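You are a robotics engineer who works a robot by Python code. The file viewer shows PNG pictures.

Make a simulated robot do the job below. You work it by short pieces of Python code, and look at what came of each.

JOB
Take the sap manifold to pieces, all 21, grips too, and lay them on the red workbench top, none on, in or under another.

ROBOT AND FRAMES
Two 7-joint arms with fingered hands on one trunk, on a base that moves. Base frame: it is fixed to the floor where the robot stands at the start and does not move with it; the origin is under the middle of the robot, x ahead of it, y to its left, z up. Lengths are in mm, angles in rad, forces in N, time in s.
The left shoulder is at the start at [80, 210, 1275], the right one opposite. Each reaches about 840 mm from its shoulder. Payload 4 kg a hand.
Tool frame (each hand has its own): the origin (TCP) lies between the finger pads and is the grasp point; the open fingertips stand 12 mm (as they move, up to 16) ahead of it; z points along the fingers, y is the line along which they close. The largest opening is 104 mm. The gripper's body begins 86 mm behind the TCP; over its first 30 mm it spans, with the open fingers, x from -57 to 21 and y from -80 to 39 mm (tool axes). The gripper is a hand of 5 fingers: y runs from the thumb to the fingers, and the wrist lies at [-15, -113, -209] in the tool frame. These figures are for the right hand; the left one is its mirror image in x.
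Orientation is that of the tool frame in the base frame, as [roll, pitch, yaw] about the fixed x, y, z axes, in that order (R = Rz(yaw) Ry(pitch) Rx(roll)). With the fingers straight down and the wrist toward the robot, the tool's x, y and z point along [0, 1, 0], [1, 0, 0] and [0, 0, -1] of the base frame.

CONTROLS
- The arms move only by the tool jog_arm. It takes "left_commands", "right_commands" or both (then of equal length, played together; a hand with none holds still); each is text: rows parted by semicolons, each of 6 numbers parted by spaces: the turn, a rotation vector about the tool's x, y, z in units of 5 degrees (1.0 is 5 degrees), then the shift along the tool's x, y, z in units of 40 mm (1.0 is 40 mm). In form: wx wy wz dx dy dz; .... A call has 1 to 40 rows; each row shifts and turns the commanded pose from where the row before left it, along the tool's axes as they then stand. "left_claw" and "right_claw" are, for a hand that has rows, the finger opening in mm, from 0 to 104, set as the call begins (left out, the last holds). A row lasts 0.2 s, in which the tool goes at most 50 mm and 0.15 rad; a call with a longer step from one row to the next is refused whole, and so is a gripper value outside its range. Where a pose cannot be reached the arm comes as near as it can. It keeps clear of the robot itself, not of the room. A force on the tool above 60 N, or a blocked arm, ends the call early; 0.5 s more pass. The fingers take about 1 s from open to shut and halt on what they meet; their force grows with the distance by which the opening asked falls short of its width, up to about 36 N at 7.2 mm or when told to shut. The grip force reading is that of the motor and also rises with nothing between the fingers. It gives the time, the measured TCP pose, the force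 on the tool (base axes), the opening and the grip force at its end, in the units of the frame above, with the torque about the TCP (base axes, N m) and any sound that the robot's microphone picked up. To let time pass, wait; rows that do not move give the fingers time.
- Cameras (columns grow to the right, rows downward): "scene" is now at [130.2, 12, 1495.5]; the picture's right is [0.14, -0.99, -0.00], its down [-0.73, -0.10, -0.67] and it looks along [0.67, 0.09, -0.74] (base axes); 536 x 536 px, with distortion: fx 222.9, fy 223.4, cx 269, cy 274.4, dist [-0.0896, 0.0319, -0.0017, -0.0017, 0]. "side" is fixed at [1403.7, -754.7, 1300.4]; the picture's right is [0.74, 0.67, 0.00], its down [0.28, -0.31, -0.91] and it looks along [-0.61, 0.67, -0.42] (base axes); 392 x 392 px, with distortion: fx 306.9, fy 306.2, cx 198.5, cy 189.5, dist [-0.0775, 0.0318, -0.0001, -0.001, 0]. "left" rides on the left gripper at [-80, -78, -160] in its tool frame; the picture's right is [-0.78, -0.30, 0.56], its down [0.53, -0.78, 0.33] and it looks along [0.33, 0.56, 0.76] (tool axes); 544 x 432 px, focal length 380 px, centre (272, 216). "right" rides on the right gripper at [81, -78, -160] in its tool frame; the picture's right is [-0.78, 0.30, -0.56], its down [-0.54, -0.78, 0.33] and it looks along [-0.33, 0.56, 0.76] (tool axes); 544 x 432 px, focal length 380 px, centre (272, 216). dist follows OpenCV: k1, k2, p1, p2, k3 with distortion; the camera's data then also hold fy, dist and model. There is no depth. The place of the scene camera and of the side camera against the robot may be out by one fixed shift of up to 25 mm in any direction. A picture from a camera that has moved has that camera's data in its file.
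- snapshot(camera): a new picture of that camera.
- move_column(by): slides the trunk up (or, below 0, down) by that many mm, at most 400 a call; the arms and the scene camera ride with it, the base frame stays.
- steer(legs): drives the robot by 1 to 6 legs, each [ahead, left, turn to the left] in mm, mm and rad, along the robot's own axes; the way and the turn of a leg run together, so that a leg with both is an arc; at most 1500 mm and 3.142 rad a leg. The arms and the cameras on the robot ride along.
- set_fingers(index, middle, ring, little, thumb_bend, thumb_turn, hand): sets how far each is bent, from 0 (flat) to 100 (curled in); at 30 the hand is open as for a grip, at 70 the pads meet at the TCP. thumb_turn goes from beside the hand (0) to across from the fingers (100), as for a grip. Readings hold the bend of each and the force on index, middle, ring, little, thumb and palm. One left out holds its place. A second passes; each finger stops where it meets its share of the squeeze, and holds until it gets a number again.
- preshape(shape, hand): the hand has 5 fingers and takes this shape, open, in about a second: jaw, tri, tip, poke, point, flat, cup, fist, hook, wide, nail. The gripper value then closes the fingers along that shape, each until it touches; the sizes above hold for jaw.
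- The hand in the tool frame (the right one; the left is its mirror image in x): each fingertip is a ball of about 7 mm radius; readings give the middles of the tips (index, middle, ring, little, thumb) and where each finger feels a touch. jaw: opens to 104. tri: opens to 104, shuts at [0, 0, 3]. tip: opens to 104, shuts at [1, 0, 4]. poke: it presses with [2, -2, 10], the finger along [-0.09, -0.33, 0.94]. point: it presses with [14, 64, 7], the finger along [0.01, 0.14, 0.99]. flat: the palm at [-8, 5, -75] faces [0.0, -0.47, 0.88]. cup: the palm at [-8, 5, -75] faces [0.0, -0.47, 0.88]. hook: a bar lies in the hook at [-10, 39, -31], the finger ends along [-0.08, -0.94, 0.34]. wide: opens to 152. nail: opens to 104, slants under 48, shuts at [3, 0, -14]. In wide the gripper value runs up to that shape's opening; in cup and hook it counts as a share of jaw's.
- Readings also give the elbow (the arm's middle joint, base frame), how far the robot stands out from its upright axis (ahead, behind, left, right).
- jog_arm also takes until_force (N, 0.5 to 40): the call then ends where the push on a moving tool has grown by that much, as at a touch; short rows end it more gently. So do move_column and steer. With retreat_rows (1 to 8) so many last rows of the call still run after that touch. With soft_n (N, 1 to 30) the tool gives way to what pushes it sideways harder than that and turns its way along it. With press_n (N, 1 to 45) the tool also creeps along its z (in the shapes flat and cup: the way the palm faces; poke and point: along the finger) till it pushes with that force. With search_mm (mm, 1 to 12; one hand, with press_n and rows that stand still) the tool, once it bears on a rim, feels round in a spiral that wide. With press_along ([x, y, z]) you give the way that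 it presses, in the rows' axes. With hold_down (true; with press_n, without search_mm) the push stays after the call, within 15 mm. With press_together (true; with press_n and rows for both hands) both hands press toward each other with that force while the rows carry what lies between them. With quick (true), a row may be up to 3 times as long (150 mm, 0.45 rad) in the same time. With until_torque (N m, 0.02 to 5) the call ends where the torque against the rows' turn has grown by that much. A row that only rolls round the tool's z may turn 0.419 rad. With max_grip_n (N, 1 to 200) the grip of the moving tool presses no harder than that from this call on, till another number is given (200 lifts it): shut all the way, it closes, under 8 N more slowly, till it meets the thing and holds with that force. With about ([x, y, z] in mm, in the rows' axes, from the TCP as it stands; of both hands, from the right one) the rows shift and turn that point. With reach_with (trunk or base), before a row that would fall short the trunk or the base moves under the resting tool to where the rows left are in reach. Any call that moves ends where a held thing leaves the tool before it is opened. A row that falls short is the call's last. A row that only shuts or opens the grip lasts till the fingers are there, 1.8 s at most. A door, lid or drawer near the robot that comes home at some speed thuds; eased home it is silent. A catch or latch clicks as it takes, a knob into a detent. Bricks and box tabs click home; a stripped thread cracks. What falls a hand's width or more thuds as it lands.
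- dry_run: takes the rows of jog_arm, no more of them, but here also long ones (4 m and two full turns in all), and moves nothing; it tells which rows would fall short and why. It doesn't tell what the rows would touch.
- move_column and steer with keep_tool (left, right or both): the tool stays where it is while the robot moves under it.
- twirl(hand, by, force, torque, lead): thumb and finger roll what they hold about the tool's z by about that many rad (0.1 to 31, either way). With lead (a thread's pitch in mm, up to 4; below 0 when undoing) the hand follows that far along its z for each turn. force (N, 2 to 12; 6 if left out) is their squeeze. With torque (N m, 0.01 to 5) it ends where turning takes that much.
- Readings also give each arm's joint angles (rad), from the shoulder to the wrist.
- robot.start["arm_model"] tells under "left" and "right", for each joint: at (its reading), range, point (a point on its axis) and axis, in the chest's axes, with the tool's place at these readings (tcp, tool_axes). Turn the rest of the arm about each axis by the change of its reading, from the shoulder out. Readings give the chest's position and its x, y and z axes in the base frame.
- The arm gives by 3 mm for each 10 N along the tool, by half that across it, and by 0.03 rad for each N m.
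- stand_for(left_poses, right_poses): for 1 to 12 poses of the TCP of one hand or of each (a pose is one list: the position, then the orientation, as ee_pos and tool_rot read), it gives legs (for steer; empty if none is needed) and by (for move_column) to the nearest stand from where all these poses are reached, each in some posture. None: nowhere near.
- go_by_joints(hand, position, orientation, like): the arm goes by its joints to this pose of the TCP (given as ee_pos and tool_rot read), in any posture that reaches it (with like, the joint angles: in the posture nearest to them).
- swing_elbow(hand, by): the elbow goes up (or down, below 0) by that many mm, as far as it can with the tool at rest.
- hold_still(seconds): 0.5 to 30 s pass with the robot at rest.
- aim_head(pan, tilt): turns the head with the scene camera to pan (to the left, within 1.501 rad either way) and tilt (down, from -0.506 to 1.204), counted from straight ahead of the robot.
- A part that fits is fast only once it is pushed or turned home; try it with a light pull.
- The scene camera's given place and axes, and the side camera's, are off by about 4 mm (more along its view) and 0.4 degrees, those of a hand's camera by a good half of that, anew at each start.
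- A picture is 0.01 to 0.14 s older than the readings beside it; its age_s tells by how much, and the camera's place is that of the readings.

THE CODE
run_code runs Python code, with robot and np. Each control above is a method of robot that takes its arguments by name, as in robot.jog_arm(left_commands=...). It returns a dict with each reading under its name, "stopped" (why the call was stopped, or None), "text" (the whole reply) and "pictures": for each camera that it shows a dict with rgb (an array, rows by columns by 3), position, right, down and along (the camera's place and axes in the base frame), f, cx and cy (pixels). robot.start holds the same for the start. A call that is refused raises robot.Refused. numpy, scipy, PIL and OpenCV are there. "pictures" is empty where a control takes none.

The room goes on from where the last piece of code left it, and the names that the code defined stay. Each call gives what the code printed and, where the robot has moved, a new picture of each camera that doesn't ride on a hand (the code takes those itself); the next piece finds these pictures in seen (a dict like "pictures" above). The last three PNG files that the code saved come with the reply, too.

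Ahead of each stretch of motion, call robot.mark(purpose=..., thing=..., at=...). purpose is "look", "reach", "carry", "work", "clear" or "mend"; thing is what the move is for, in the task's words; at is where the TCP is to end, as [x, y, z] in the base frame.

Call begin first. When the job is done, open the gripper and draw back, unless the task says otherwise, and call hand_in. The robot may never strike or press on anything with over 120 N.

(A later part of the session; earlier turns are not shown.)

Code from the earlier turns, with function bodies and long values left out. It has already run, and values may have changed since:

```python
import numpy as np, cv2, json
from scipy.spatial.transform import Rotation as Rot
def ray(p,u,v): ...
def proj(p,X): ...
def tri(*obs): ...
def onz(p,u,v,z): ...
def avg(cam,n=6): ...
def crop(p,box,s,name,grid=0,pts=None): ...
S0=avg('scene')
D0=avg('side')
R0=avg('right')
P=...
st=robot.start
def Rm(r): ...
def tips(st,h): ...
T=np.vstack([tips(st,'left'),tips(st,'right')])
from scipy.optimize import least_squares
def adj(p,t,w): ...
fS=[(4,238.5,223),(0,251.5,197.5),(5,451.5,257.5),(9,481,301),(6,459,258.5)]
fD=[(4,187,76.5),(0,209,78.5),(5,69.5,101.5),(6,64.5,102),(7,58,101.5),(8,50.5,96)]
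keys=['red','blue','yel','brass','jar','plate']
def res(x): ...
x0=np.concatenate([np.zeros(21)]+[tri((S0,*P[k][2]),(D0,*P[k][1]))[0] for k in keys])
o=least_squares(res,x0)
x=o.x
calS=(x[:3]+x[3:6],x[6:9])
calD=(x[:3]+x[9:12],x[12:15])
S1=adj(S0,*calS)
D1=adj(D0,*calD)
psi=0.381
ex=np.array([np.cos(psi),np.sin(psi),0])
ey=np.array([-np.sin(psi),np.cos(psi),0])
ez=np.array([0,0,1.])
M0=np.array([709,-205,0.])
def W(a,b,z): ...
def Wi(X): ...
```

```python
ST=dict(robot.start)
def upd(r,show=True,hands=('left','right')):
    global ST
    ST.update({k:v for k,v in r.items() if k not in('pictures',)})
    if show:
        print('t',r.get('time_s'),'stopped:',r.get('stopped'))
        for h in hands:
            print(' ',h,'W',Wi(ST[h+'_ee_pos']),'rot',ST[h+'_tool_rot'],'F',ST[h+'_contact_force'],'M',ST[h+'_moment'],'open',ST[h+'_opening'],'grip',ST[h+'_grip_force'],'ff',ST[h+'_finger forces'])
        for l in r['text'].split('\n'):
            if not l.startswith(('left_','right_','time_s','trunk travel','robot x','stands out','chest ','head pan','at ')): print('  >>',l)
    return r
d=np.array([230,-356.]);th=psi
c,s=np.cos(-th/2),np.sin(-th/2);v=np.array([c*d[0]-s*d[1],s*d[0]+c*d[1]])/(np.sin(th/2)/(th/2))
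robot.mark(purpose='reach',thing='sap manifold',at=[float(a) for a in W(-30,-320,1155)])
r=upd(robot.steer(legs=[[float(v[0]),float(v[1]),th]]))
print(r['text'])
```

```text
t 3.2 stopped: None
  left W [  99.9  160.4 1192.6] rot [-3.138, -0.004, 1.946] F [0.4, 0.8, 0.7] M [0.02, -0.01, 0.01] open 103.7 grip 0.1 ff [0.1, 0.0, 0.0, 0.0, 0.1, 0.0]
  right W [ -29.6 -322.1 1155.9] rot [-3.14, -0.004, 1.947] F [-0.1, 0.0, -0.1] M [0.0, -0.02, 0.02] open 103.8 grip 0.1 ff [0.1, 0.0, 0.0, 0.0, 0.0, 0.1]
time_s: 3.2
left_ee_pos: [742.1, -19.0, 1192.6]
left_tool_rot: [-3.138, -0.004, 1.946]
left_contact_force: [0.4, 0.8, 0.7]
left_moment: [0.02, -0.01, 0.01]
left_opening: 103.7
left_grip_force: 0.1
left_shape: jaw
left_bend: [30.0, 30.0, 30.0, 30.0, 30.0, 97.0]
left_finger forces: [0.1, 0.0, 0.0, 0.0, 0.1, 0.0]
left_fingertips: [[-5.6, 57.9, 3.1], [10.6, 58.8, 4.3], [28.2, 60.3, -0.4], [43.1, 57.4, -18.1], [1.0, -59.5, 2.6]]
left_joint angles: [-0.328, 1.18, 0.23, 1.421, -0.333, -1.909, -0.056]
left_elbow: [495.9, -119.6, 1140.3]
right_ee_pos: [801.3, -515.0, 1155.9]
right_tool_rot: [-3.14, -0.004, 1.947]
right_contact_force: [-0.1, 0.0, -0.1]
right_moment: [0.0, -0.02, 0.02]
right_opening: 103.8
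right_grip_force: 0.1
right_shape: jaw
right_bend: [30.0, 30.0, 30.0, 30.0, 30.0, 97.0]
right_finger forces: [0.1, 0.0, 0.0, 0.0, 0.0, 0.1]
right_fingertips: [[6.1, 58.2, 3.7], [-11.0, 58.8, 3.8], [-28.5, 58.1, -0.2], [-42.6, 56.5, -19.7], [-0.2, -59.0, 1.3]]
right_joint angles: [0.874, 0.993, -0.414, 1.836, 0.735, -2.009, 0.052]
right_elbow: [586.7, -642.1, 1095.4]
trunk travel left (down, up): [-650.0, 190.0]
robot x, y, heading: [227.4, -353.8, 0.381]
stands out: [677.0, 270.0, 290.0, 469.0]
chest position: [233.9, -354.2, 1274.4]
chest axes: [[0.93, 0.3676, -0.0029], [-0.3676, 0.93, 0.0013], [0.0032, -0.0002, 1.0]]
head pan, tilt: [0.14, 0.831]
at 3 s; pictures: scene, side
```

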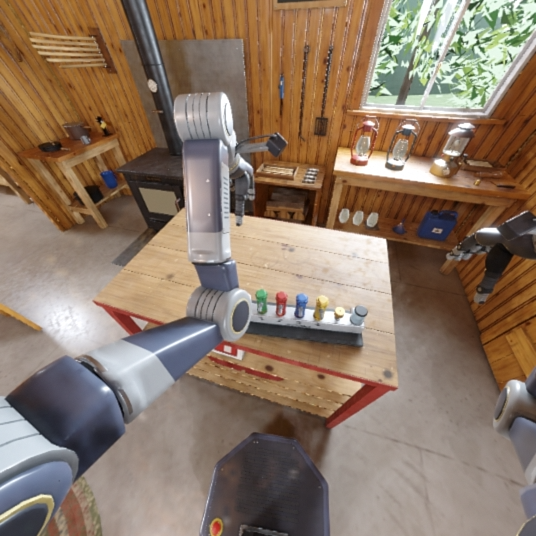

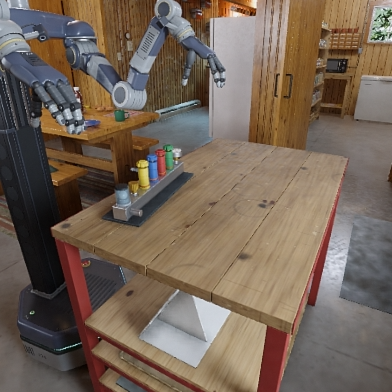

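```python
R2=avg('right',4);L2=avg('left',4);S2=avg('scene',6)
crop(R2,(0,0,544,432),2,'a.png',20)
crop(L2,(0,0,544,432),2,'b.png',20)
crop(S2,(235,275,385,355),9,'c.png',10)
```

```text
at 3 s; pictures: a.png, b.png, c.png
```

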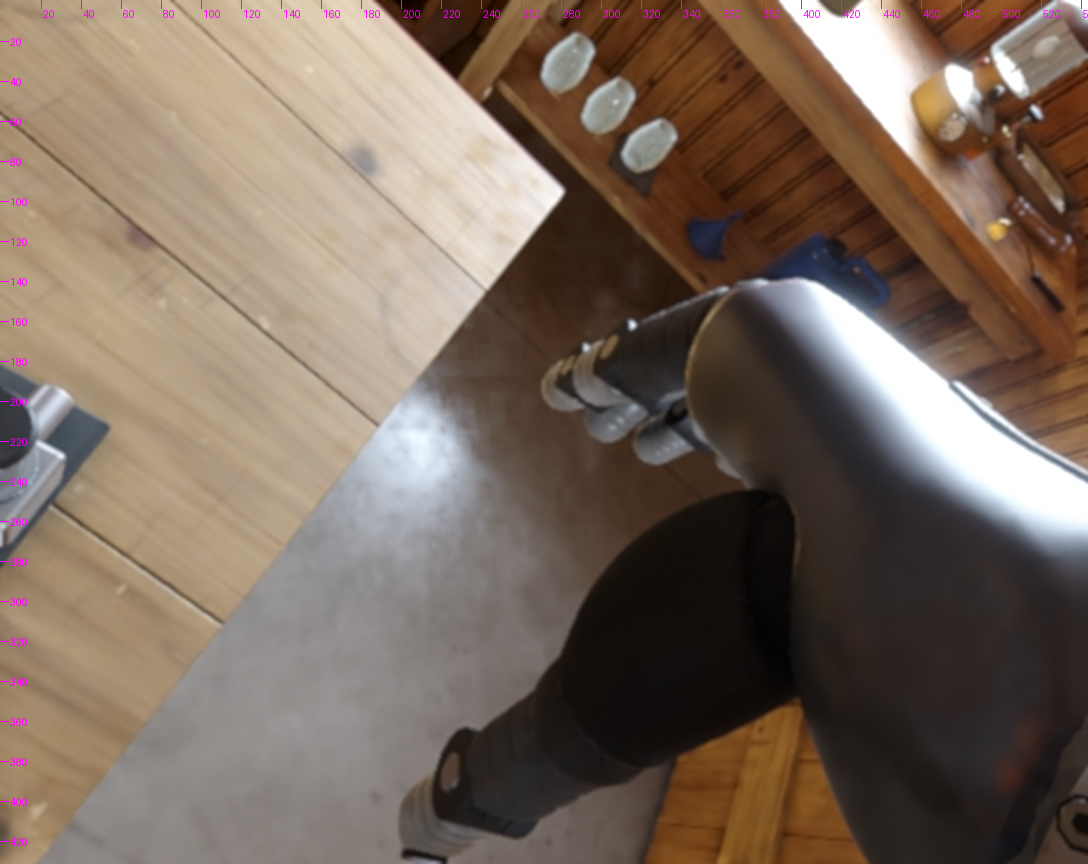

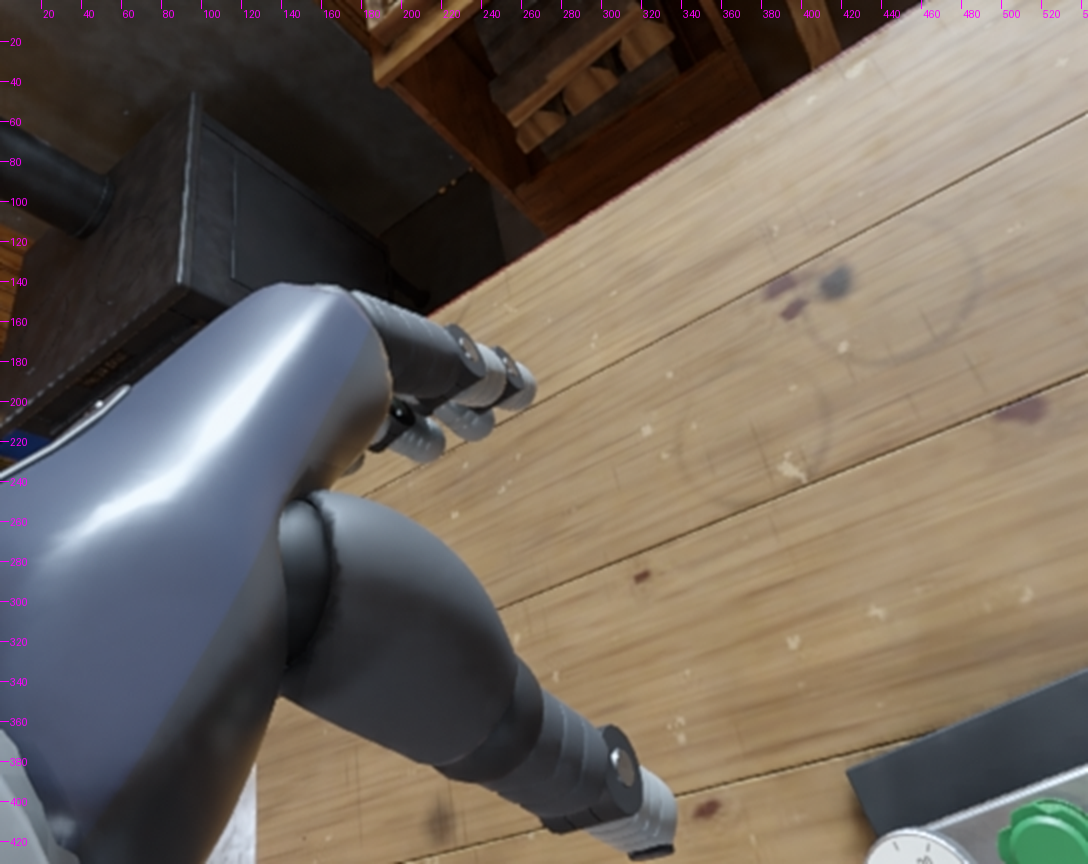

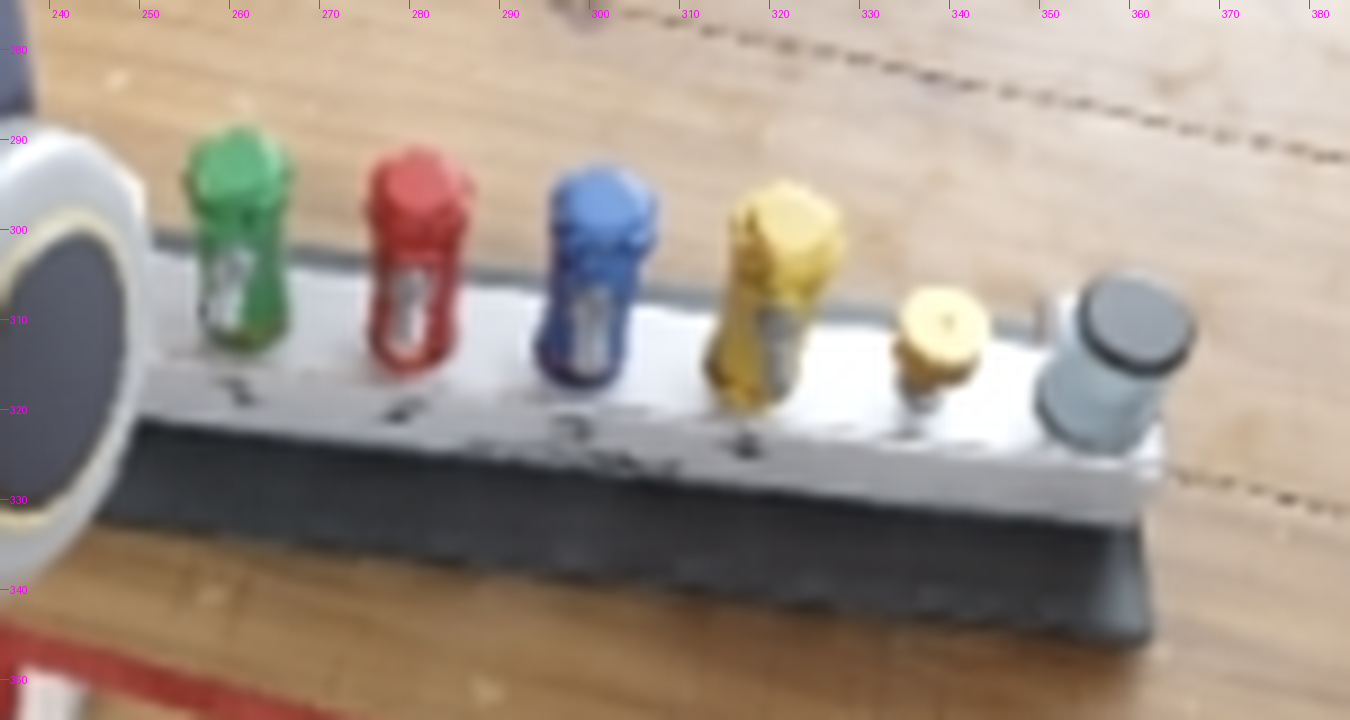

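```python
from scipy.spatial.transform import Slerp
def Rd(phi=0.,tilt=0.,side=0.):
    y=np.cos(phi)*ex+np.sin(phi)*ey; x=np.cross(y,-ez)
    R=np.stack([x,y,-ez],1)
    return R@Rot.from_rotvec([tilt,0,0]).as_matrix()@Rot.from_rotvec([0,side,0]).as_matrix()
def pose(h): return np.array(ST[h+'_ee_pos'],float),Rm(ST[h+'_tool_rot'])
def dense(p0,R0,wps,rnd=25):
    # polyline with rounded corners -> dense list of (p,R)
    ps=[p0]+[np.array(w[0],float) for w in wps];Rs=[R0]
    for w in wps: Rs.append(Rs[-1] if w[1] is None else w[1])
    rots=Rot.from_matrix(np.array(Rs));n=len(ps)-1
    sl=Slerp(np.arange(n+1),rots)
    L=[np.linalg.norm(ps[i+1]-ps[i]) for i in range(n)]
    def lin(t):
        i=min(int(t),n-1);return ps[i]+(ps[i+1]-ps[i])*(t-i)
    ts=np.linspace(0,n,200*n+1);out=np.array([lin(t) for t in ts])
    for i in range(1,n):
        r=min(rnd,L[i-1]*.45,L[i]*.45)
        if r<1: continue
        a=i-r/L[i-1];b=i+r/L[i];A=lin(a);B=lin(b)
        for k,t in enumerate(ts):
            if a<t<b:
                u=.5*(t-a)/(i-a) if t<=i else .5+.5*(t-i)/(b-i)
                out[k]=(1-u)**2*A+2*u*(1-u)*ps[i]+u*u*B
    return out,sl(ts)
def cost(ps,Rs,v,w):
    dp=np.linalg.norm(np.diff(ps,axis=0),axis=1)/v;dr=(Rs[:-1].inv()*Rs[1:]).magnitude()/w
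    return np.concatenate([[0],np.cumsum(np.maximum(dp,dr)+1e-9)])
def mkrows(ps,Rs,c,N,ease=True):
    if ease and N>=4:
        wts=np.ones(N);wts[0]=.55;wts[-1]=.4;wts[-2]=.8
    else: wts=np.ones(N)
    s=np.concatenate([[0],np.cumsum(wts)]);s=s/s[-1]*c[-1]
    idx=np.interp(s,c,np.arange(len(c)))
    P_=np.stack([np.interp(idx,np.arange(len(c)),ps[:,k]) for k in range(3)],1)
    R_=Slerp(np.arange(len(c)),Rs)(np.clip(idx,0,len(c)-1))
    rows=[]
    for i in range(N):
        rv=(R_[i].inv()*R_[i+1]).as_rotvec();d=R_[i].inv().apply(P_[i+1]-P_[i])
        rows.append(np.concatenate([rv/np.radians(5),d/40]))
    return rows
def txt(rows): return '; '.join(' '.join('%.4f'%a for a in r) for r in rows)
def nrows(c): 
    n=max(1,int(np.ceil(c[-1])))
    return n if n<3 else int(np.ceil(c[-1]+1.25))
def plan(left=None,right=None,v=42,w=.125,rnd=25,still=0):
    D={h:dense(*pose(h),wp,rnd) for h,wp in(('left',left),('right',right)) if wp is not None}
    C={h:cost(*D[h],v,w) for h in D};N=max(nrows(c) for c in C.values())
    return {h+'_commands':txt(mkrows(*D[h],C[h],N)+[np.zeros(6)]*still) for h in D}
def go(left=None,right=None,v=42,w=.125,rnd=25,still=0,show=True,**kw):
    a=plan(left,right,v,w,rnd,still)
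    r=robot.jog_arm(**a,**kw)
    return upd(r,show,[h for h,x in(('left',left),('right',right)) if x is not None])
def mark(p,t,at): robot.mark(purpose=p,thing=t,at=[round(float(a),1) for a in at])
tl=[(W(0,168,1015),Rd())];tr=[(W(0,-112,1015),Rd())]
print(robot.dry_run(**plan(tl,tr))['text'])
mark('reach','gauge and brass cap of the manifold',W(0,-112,1015))
upd(robot.preshape(shape='tip',hand='left'),0);upd(robot.preshape(shape='tip',hand='right'),0)
r=go(tl,tr,left_claw=70,right_claw=55)
print(ST['left_fingertips'],ST['right_fingertips'])
R3=avg('right',4);L3=avg('left',4)
crop(R3,(0,0,544,432),2.4,'a.png',20)
crop(L3,(0,0,544,432),2.4,'b.png',20)
```

```text
every row is in reach
left fingertips at the last pose, as now bent (base frame): [[702.0, -32.0, 1011.0], [696.0, -16.0, 1010.0], [691.0, 0.0, 1014.0], [683.0, 13.0, 1033.0], [591.0, -70.0, 1012.0]]
right fingertips at the last pose, as now bent (base frame): [[800.0, -282.0, 1013.0], [807.0, -297.0, 1012.0], [814.0, -313.0, 1016.0], [817.0, -328.0, 1035.0], [694.0, -331.0, 1014.0]]
t 8.3 stopped: None
  left W [-7.0000e-01  1.6960e+02  1.0153e+03] rot [-3.141, -0.003, 1.949] F [0.4, -0.6, 0.9] M [-0.02, -0.02, -0.01] open 72.9 grip 0.1 ff [0.1, 0.0, 0.0, 0.0, 0.0, 0.0]
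  right W [  -3.5 -112.5 1017.6] rot [-3.14, -0.002, 1.947] F [0.1, 0.6, -0.4] M [0.01, -0.02, 0.0] open 54.6 grip 0.0 ff [0.0, 0.0, 0.1, 0.1, 0.0, 0.0]
  >> left joints allow a turn about the tool's z of: [3.665, -3.142]
  >> right joints allow a turn about the tool's z of: [0.698, -3.665]
[[-0.2, 42.4, 4.3], [8.7, -3.6, -46.7], [24.9, -6.6, -56.1], [36.4, -8.2, -62.4], [-0.5, -42.8, 2.8]] [[1.0, 35.0, 4.4], [-9.8, -3.5, -47.1], [-24.3, -6.6, -55.9], [-36.8, -8.5, -61.2], [-0.7, -35.5, 3.1]]
at 8 s; pictures: scene, side, a.png, b.png
```

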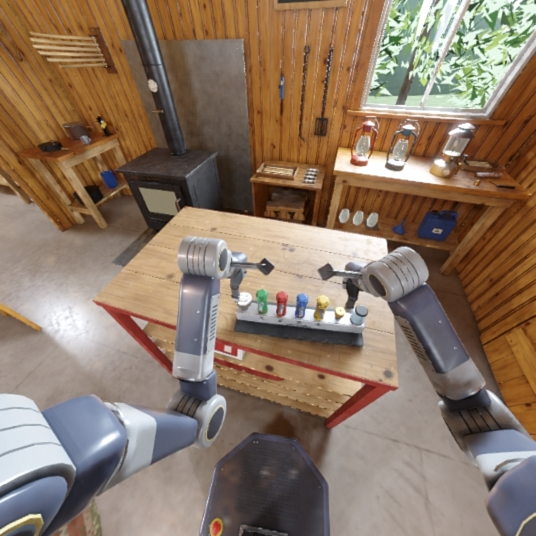

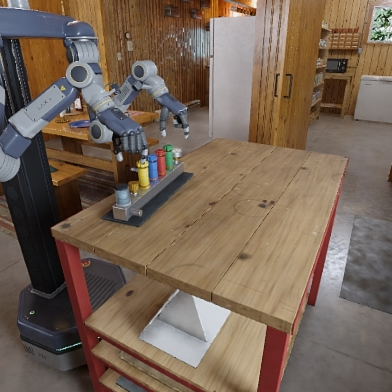

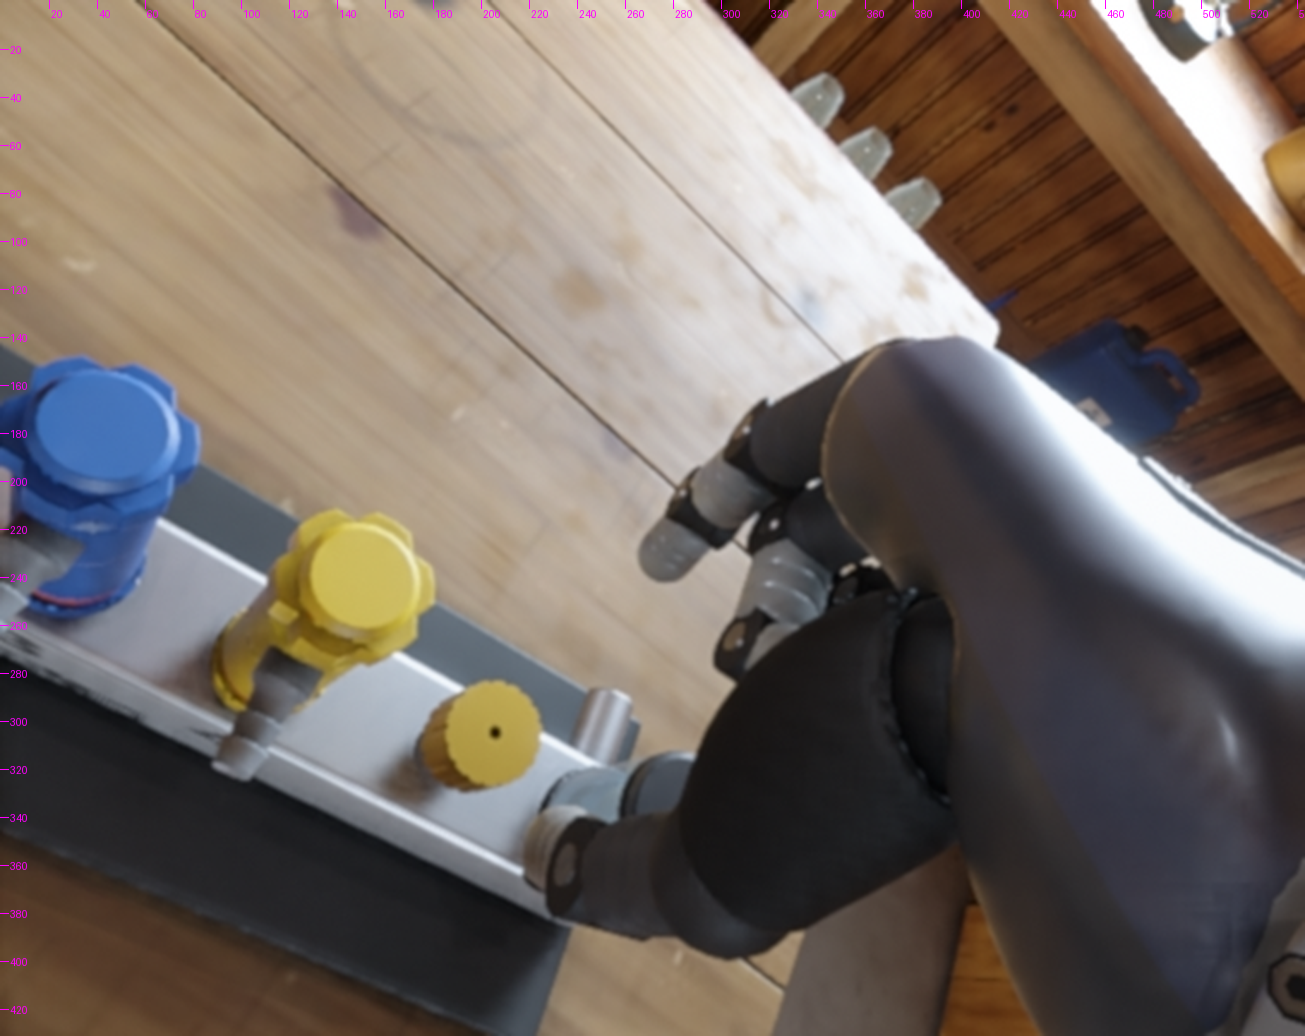

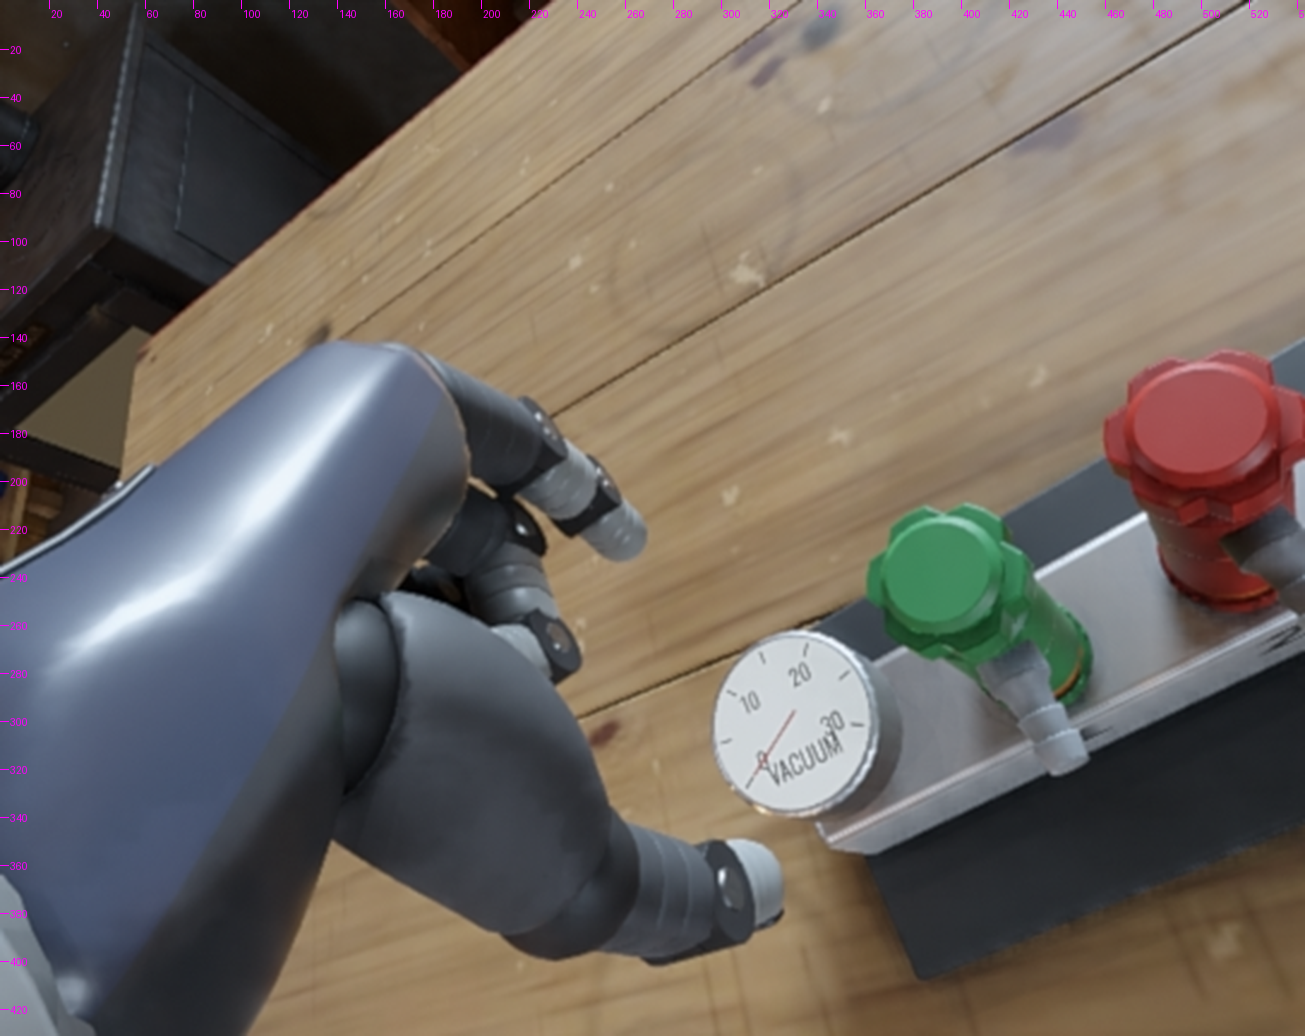

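```python
np.set_printoptions(suppress=True,linewidth=200)
def triW(*o): 
    X,e=tri(*o); return Wi(X),e
print('blue',triW((R3,44.1,177.4),(R0,133.5,46.2),(D1,152,154.7)))
print('yel',triW((R3,151.2,238.7),(R0,185,68.4),(D1,142.5,160.6)))
print('brass',triW((R3,205.8,304.5),(R0,213,109.3),(D1,133.1,181.5)))
print('red',triW((L3,499.5,174.5),(R0,75.1,21.3),(D1,160,149.5)))
print('green',triW((L3,389.9,237.8),(L2,524.5,419),(D1,167.7,144.7)))
print('gauge',triW((L3,330.8,300.3),(S1,306.7,268),(D1,176.8,150.5)))
def circ(a,b,z,r,n=24): return np.array([W(a+r*np.cos(t),b+r*np.sin(t),z) for t in np.linspace(0,2*np.pi,n,endpoint=False)])
for z in (950,955,960): print(z,Wi(onz(L3,330.8,300.3,z)),Wi(onz(L3,297,300,z)),Wi(onz(L3,365,300,z)))
for z in (989,992,995): print(z,Wi(onz(L3,389.9,237.8,z)),Wi(onz(L3,499.5,174.5,z)),Wi(onz(R3,44.1,177.4,z)),Wi(onz(R3,151.2,238.7,z)))
crop(R3,(0,130,280,350),4.5,'a.png',20)
crop(L3,(280,130,544,360),4.5,'b.png',20)
```

```text
blue (array([  0.3,   0.3, 991.2]), [0.9, 0.8, 0.4])
yel (array([  0.2, -56.1, 991.3]), [0.6, 0.5, 0.4])
brass (array([  -1.8, -111.8,  947.5]), [1.2, 1.2, 0.4])
red (array([ -0.1,  55.5, 991.9]), [1.3, 1.3, 0.4])
green (array([  2.7, 109.9, 992.3]), [1.6, 2.8, 1.8])
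gauge (array([  3.9, 167.4, 954.5]), [1.7, 1.5, 2.9])
950 [  3.8 168.6 950. ] [ 15.5 190.9 950. ] [ -6.7 148.2 950. ]
955 [  1.8 166.8 955. ] [ 13.4 188.6 955. ] [ -8.2 146.8 955. ]
960 [  0.1 165.  960. ] [ 11.3 186.4 960. ] [ -9.8 145.4 960. ]
989 [  2.9 111.4 989. ] [  2.2  53.9 989. ] [  1.5  -0.2 989. ] [  1.8 -56.6 989. ]
992 [  1.6 111.  992. ] [  0.9  54.5 992. ] [  0.2  -0.7 992. ] [  0.4 -56.3 992. ]
995 [  0.3 110.6 995. ] [ -0.4  55.  995. ] [ -1.1  -1.3 995. ] [ -0.8 -55.9 995. ]
at 8 s; pictures: a.png, b.png
```

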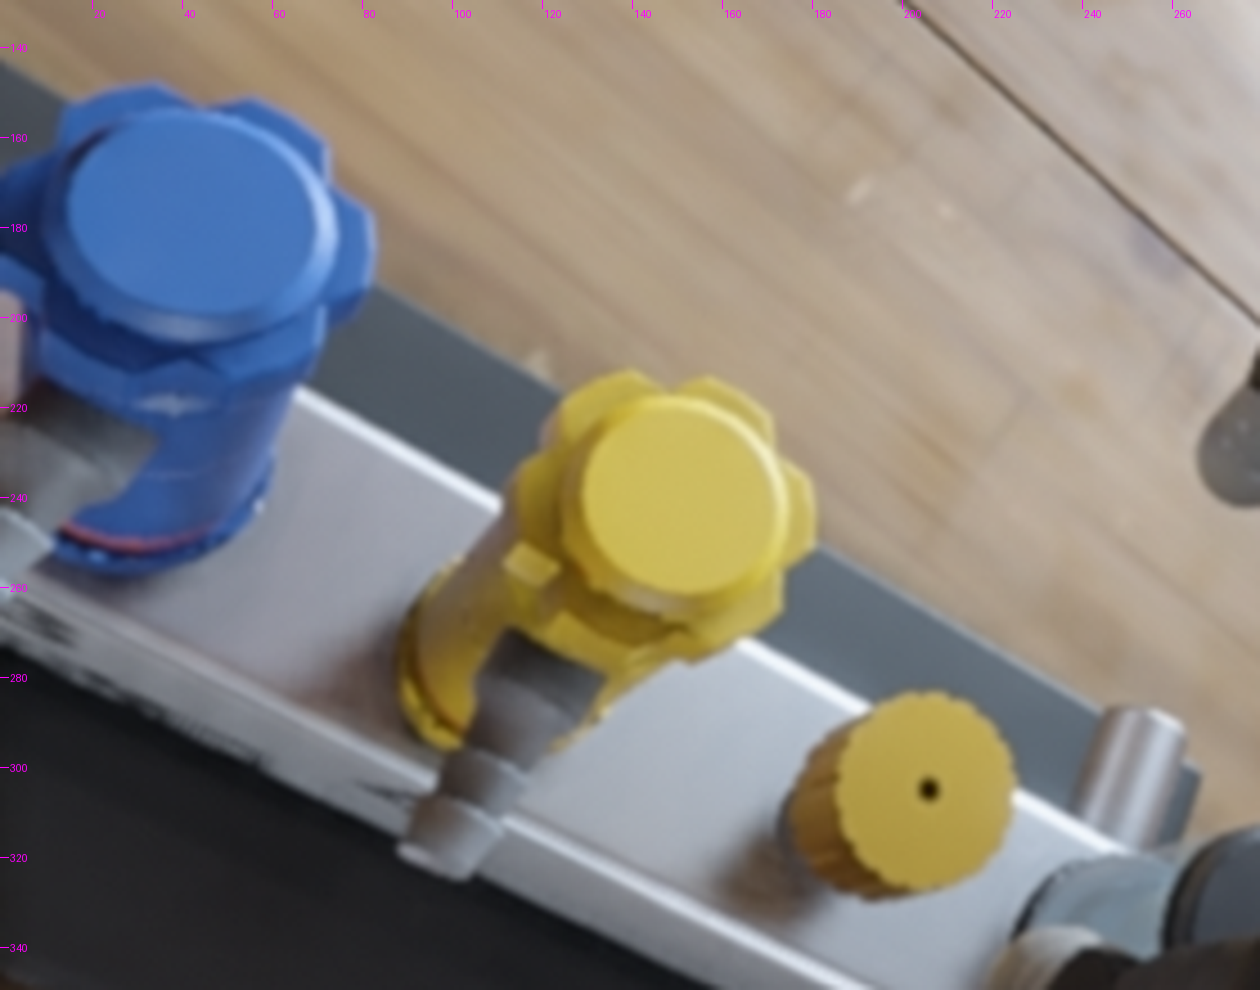

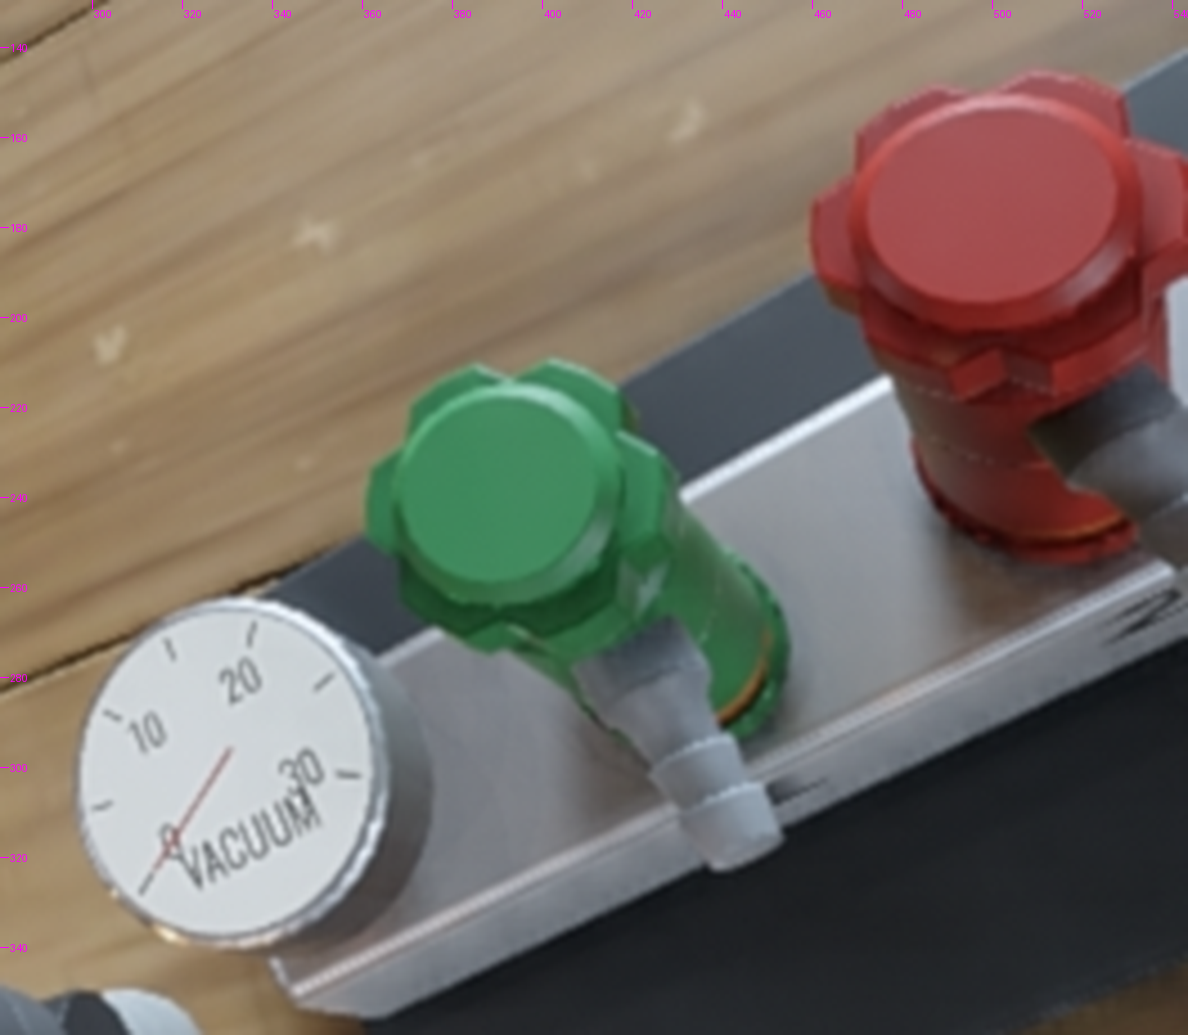

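```python
def onaxis(p,u,v,a,b,r):
    # point on the near side of a vertical cylinder
    o,d=ray(p,u,v);c=W(a,b,0);oo=(o-c)[:2];dd=d[:2]
    A=dd@dd;B=2*oo@dd;C=oo@oo-r*r;disc=max(B*B-4*A*C,0);t=(-B-np.sqrt(disc))/(2*A);return Wi(o+t*d)
def ona(p,u,v,a):
    o,d=ray(p,u,v);t=(a-(o-M0)@ex)/(d@ex);return Wi(o+t*d)
print('block corner top',triW((R0,249,154),(D1,111.8,205.8)),'bottom',triW((R0,238,166),(D1,113,217.5)))
for n,uv in dict(grip_bot=(142.5,166.7),seam=(143,175),oring=(143.5,186),foot=(143.5,188.7)).items(): print('Y',n,onaxis(D1,*uv,0,-56,15))
for n,uv in dict(seam=(36,235),oring=(28,250.5),foot=(26,256.5)).items(): print('B',n,onaxis(R3,*uv,0,0,15))
for n,uv in dict(seam1=(490,217),seam2=(500,231.5),oring=(515,248),foot=(514,254)).items(): print('R',n,onaxis(L3,*uv,0,56,15))
print('barb tip yel',triW((R3,96,321),(R0,172,112),(D1,130.5,169)))
for n,uv in dict(bot=(133,192.5),stem=(134,195.5)).items(): print('brass',n,onaxis(D1,*uv,0,-112,10))
for n,uv in dict(lid=(121,190),seam=(122,200),bot=(122.5,205),ball=(122.5,195)).items(): print('jar',n,onaxis(D1,*uv,-1,-168,19 if n!='ball' else 0))
for n,uv in dict(body=(176.5,157.5),hex=(176,160.5),stem=(176,163.5)).items(): print('gauge',n,onaxis(D1,*uv,0,168,20 if n=='body' else 7))
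pts=np.vstack([circ(0,-56,992,11),circ(0,-56,984,18),circ(0,-56,910,17),circ(0,-56,916,15),circ(-1,-112,947,12),circ(-1,-112,925,12),circ(0,0,984,18),circ(0,0,916,15),circ(0,-168,960,19),circ(0,-168,910,19)])
crop(R3,(0,130,280,350),4.5,'a.png',20,pts)
crop(R0,(0,0,280,200),4.5,'b.png',20,pts)
crop(D1,(95,135,200,232),11,'c.png',10,pts)
```

```text
block corner top (array([ -22.9, -189.8,  906.4]), [1.5, 1.5]) bottom (array([ -24.2, -191. ,  870.7]), [0.9, 0.9])
Y grip_bot [  6.3 -69.6 978.1]
Y seam [  5.8 -69.8 952.5]
Y oring [  4.7 -70.3 917.6]
Y foot [  4.  -70.5 908.8]
B seam [-12.3  -8.6 950.1]
B oring [-13.2  -7.  918.9]
B foot [-13.4  -6.8 904.7]
R seam1 [ -9.8  67.4 979.4]
R seam2 [-11.4  65.8 957.8]
R oring [-13.8  61.9 925.8]
R foot [-13.2  63.  912.7]
barb tip yel (array([-41. , -56.6, 960.8]), [0.9, 1.5, 2.0])
brass bot [   0.6 -122.   918.7]
brass stem [   2.7 -121.6  909.6]
jar lid [   7.3 -185.1  955. ]
jar seam [   6.8 -185.3  926.2]
jar bot [   6.5 -185.4  911.5]
jar ball [  -1.9 -168.6  931.7]
gauge body [ 12.  152.  935.2]
gauge hex [  4.7 162.8 919.6]
gauge stem [  4.4 162.5 908.2]
at 8 s; pictures: a.png, b.png, c.png
```

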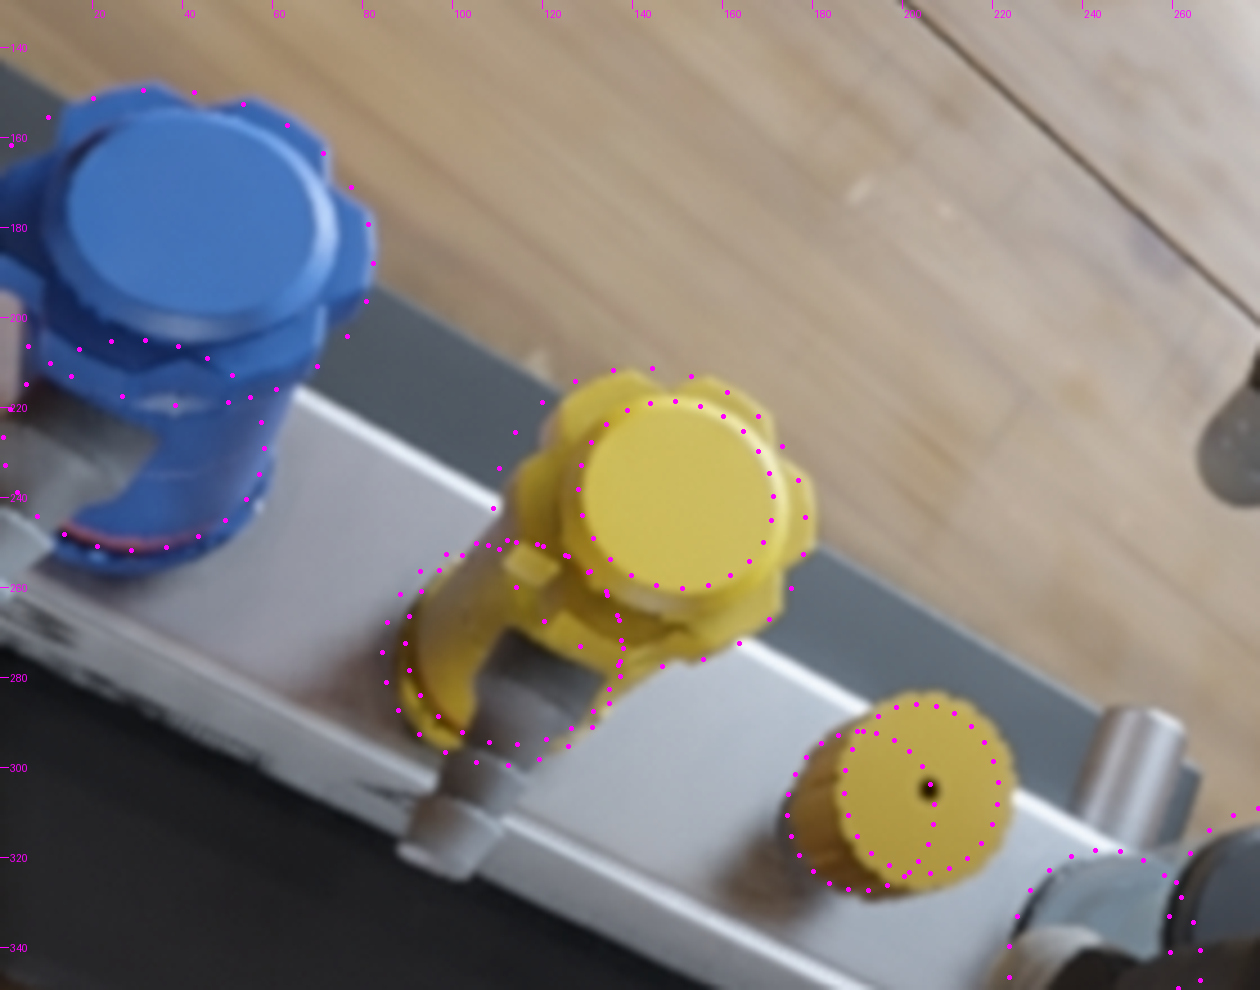

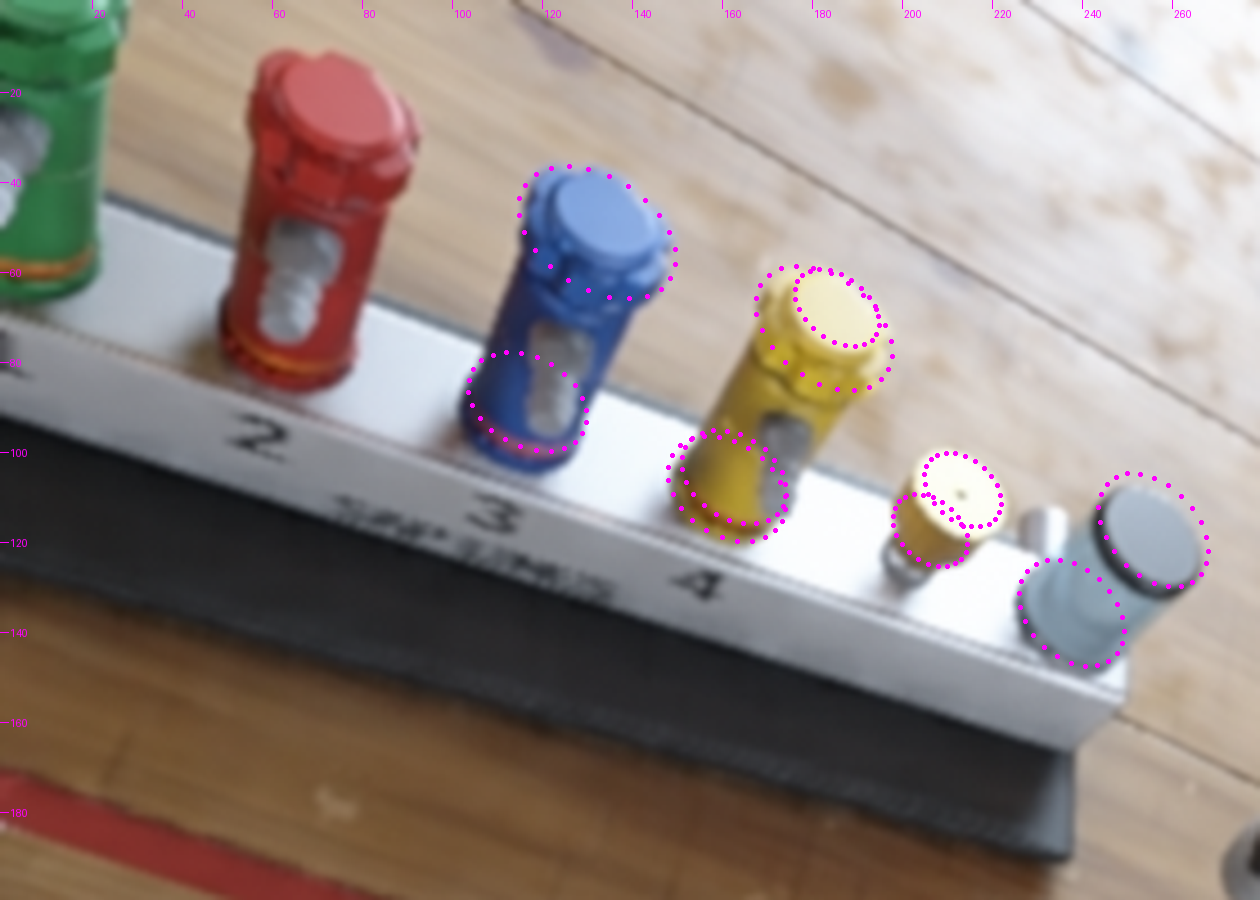

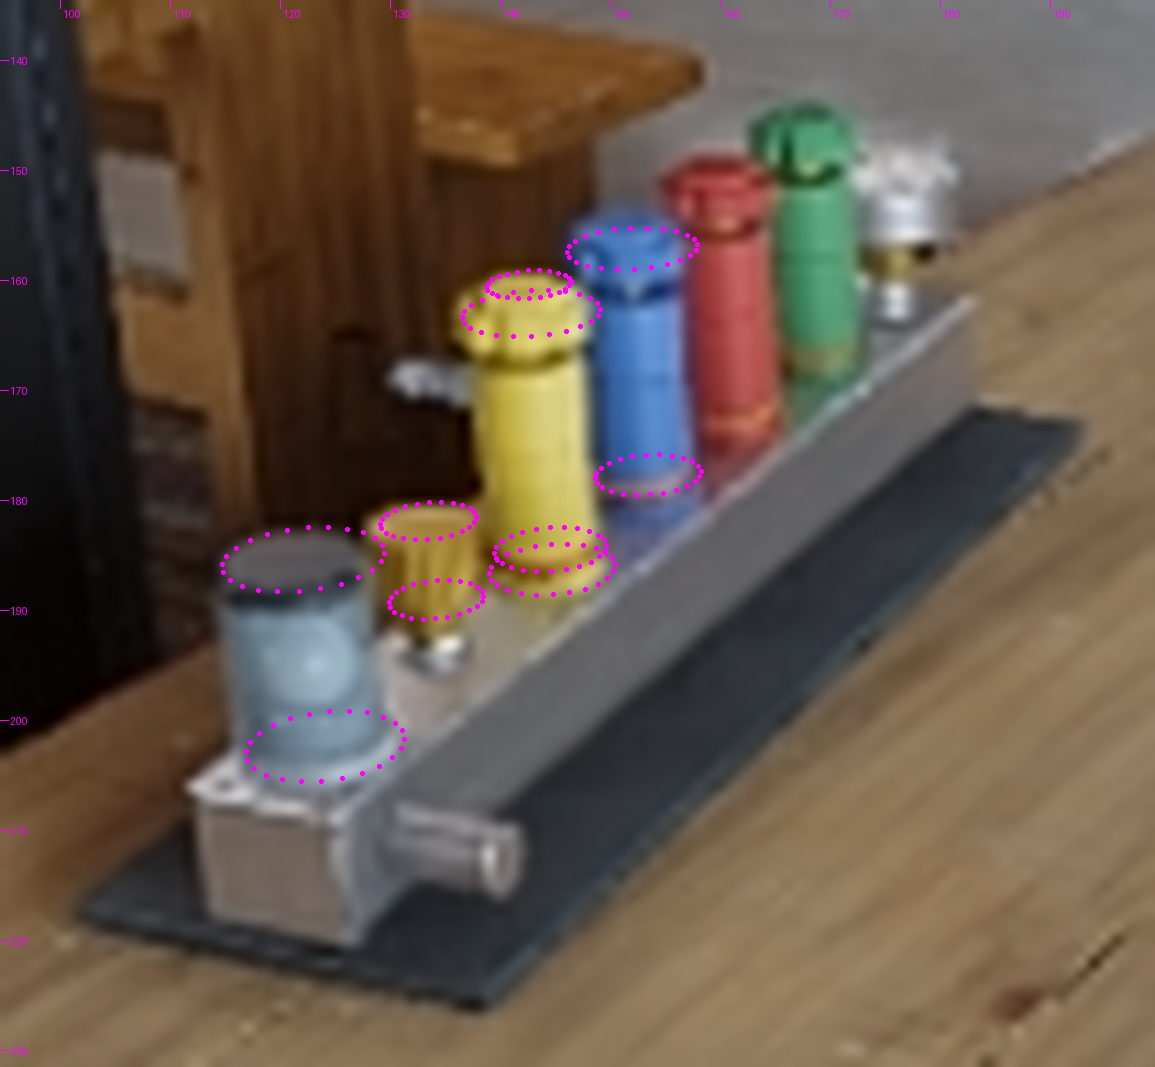

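```python
r=robot.snapshot(camera='right');print(r.keys())
upd(r) if 'right_ee_pos' in r else None
mark('reach','gauge and brass cap of the manifold',W(0,-112,938))
r=go([(W(0.5,168,948.5),Rd())],[(W(-.5,-112,938),Rd())],v=30)
R4=avg('right',2);L4=avg('left',2)
crop(R4,(80,130,380,420),3.5,'a.png',20)
crop(L4,(180,130,480,420),3.5,'b.png',20)
```

```text
dict_keys(['stopped', 'text', 'taken', 'pictures'])
t 9.8 stopped: None
  left W [  1.9 168.3 948.1] rot [3.139, 0.005, 1.958] F [0.2, -0.7, 0.2] M [0.01, -0.01, 0.04] open 72.9 grip 0.1 ff [0.0, 0.0, 0.1, 0.1, 0.1, 0.0]
  right W [  -0.4 -110.6  937.4] rot [-3.139, -0.001, 1.954] F [-0.2, 0.3, 0.4] M [-0.03, 0.04, -0.01] open 54.6 grip 0.1 ff [0.0, 0.1, 0.0, 0.0, 0.0, 0.0]
  >> left joints allow a turn about the tool's z of: [3.665, -3.142]
  >> right joints allow a turn about the tool's z of: [1.047, -3.665]
at 10 s; pictures: scene, side, a.png, b.png
```

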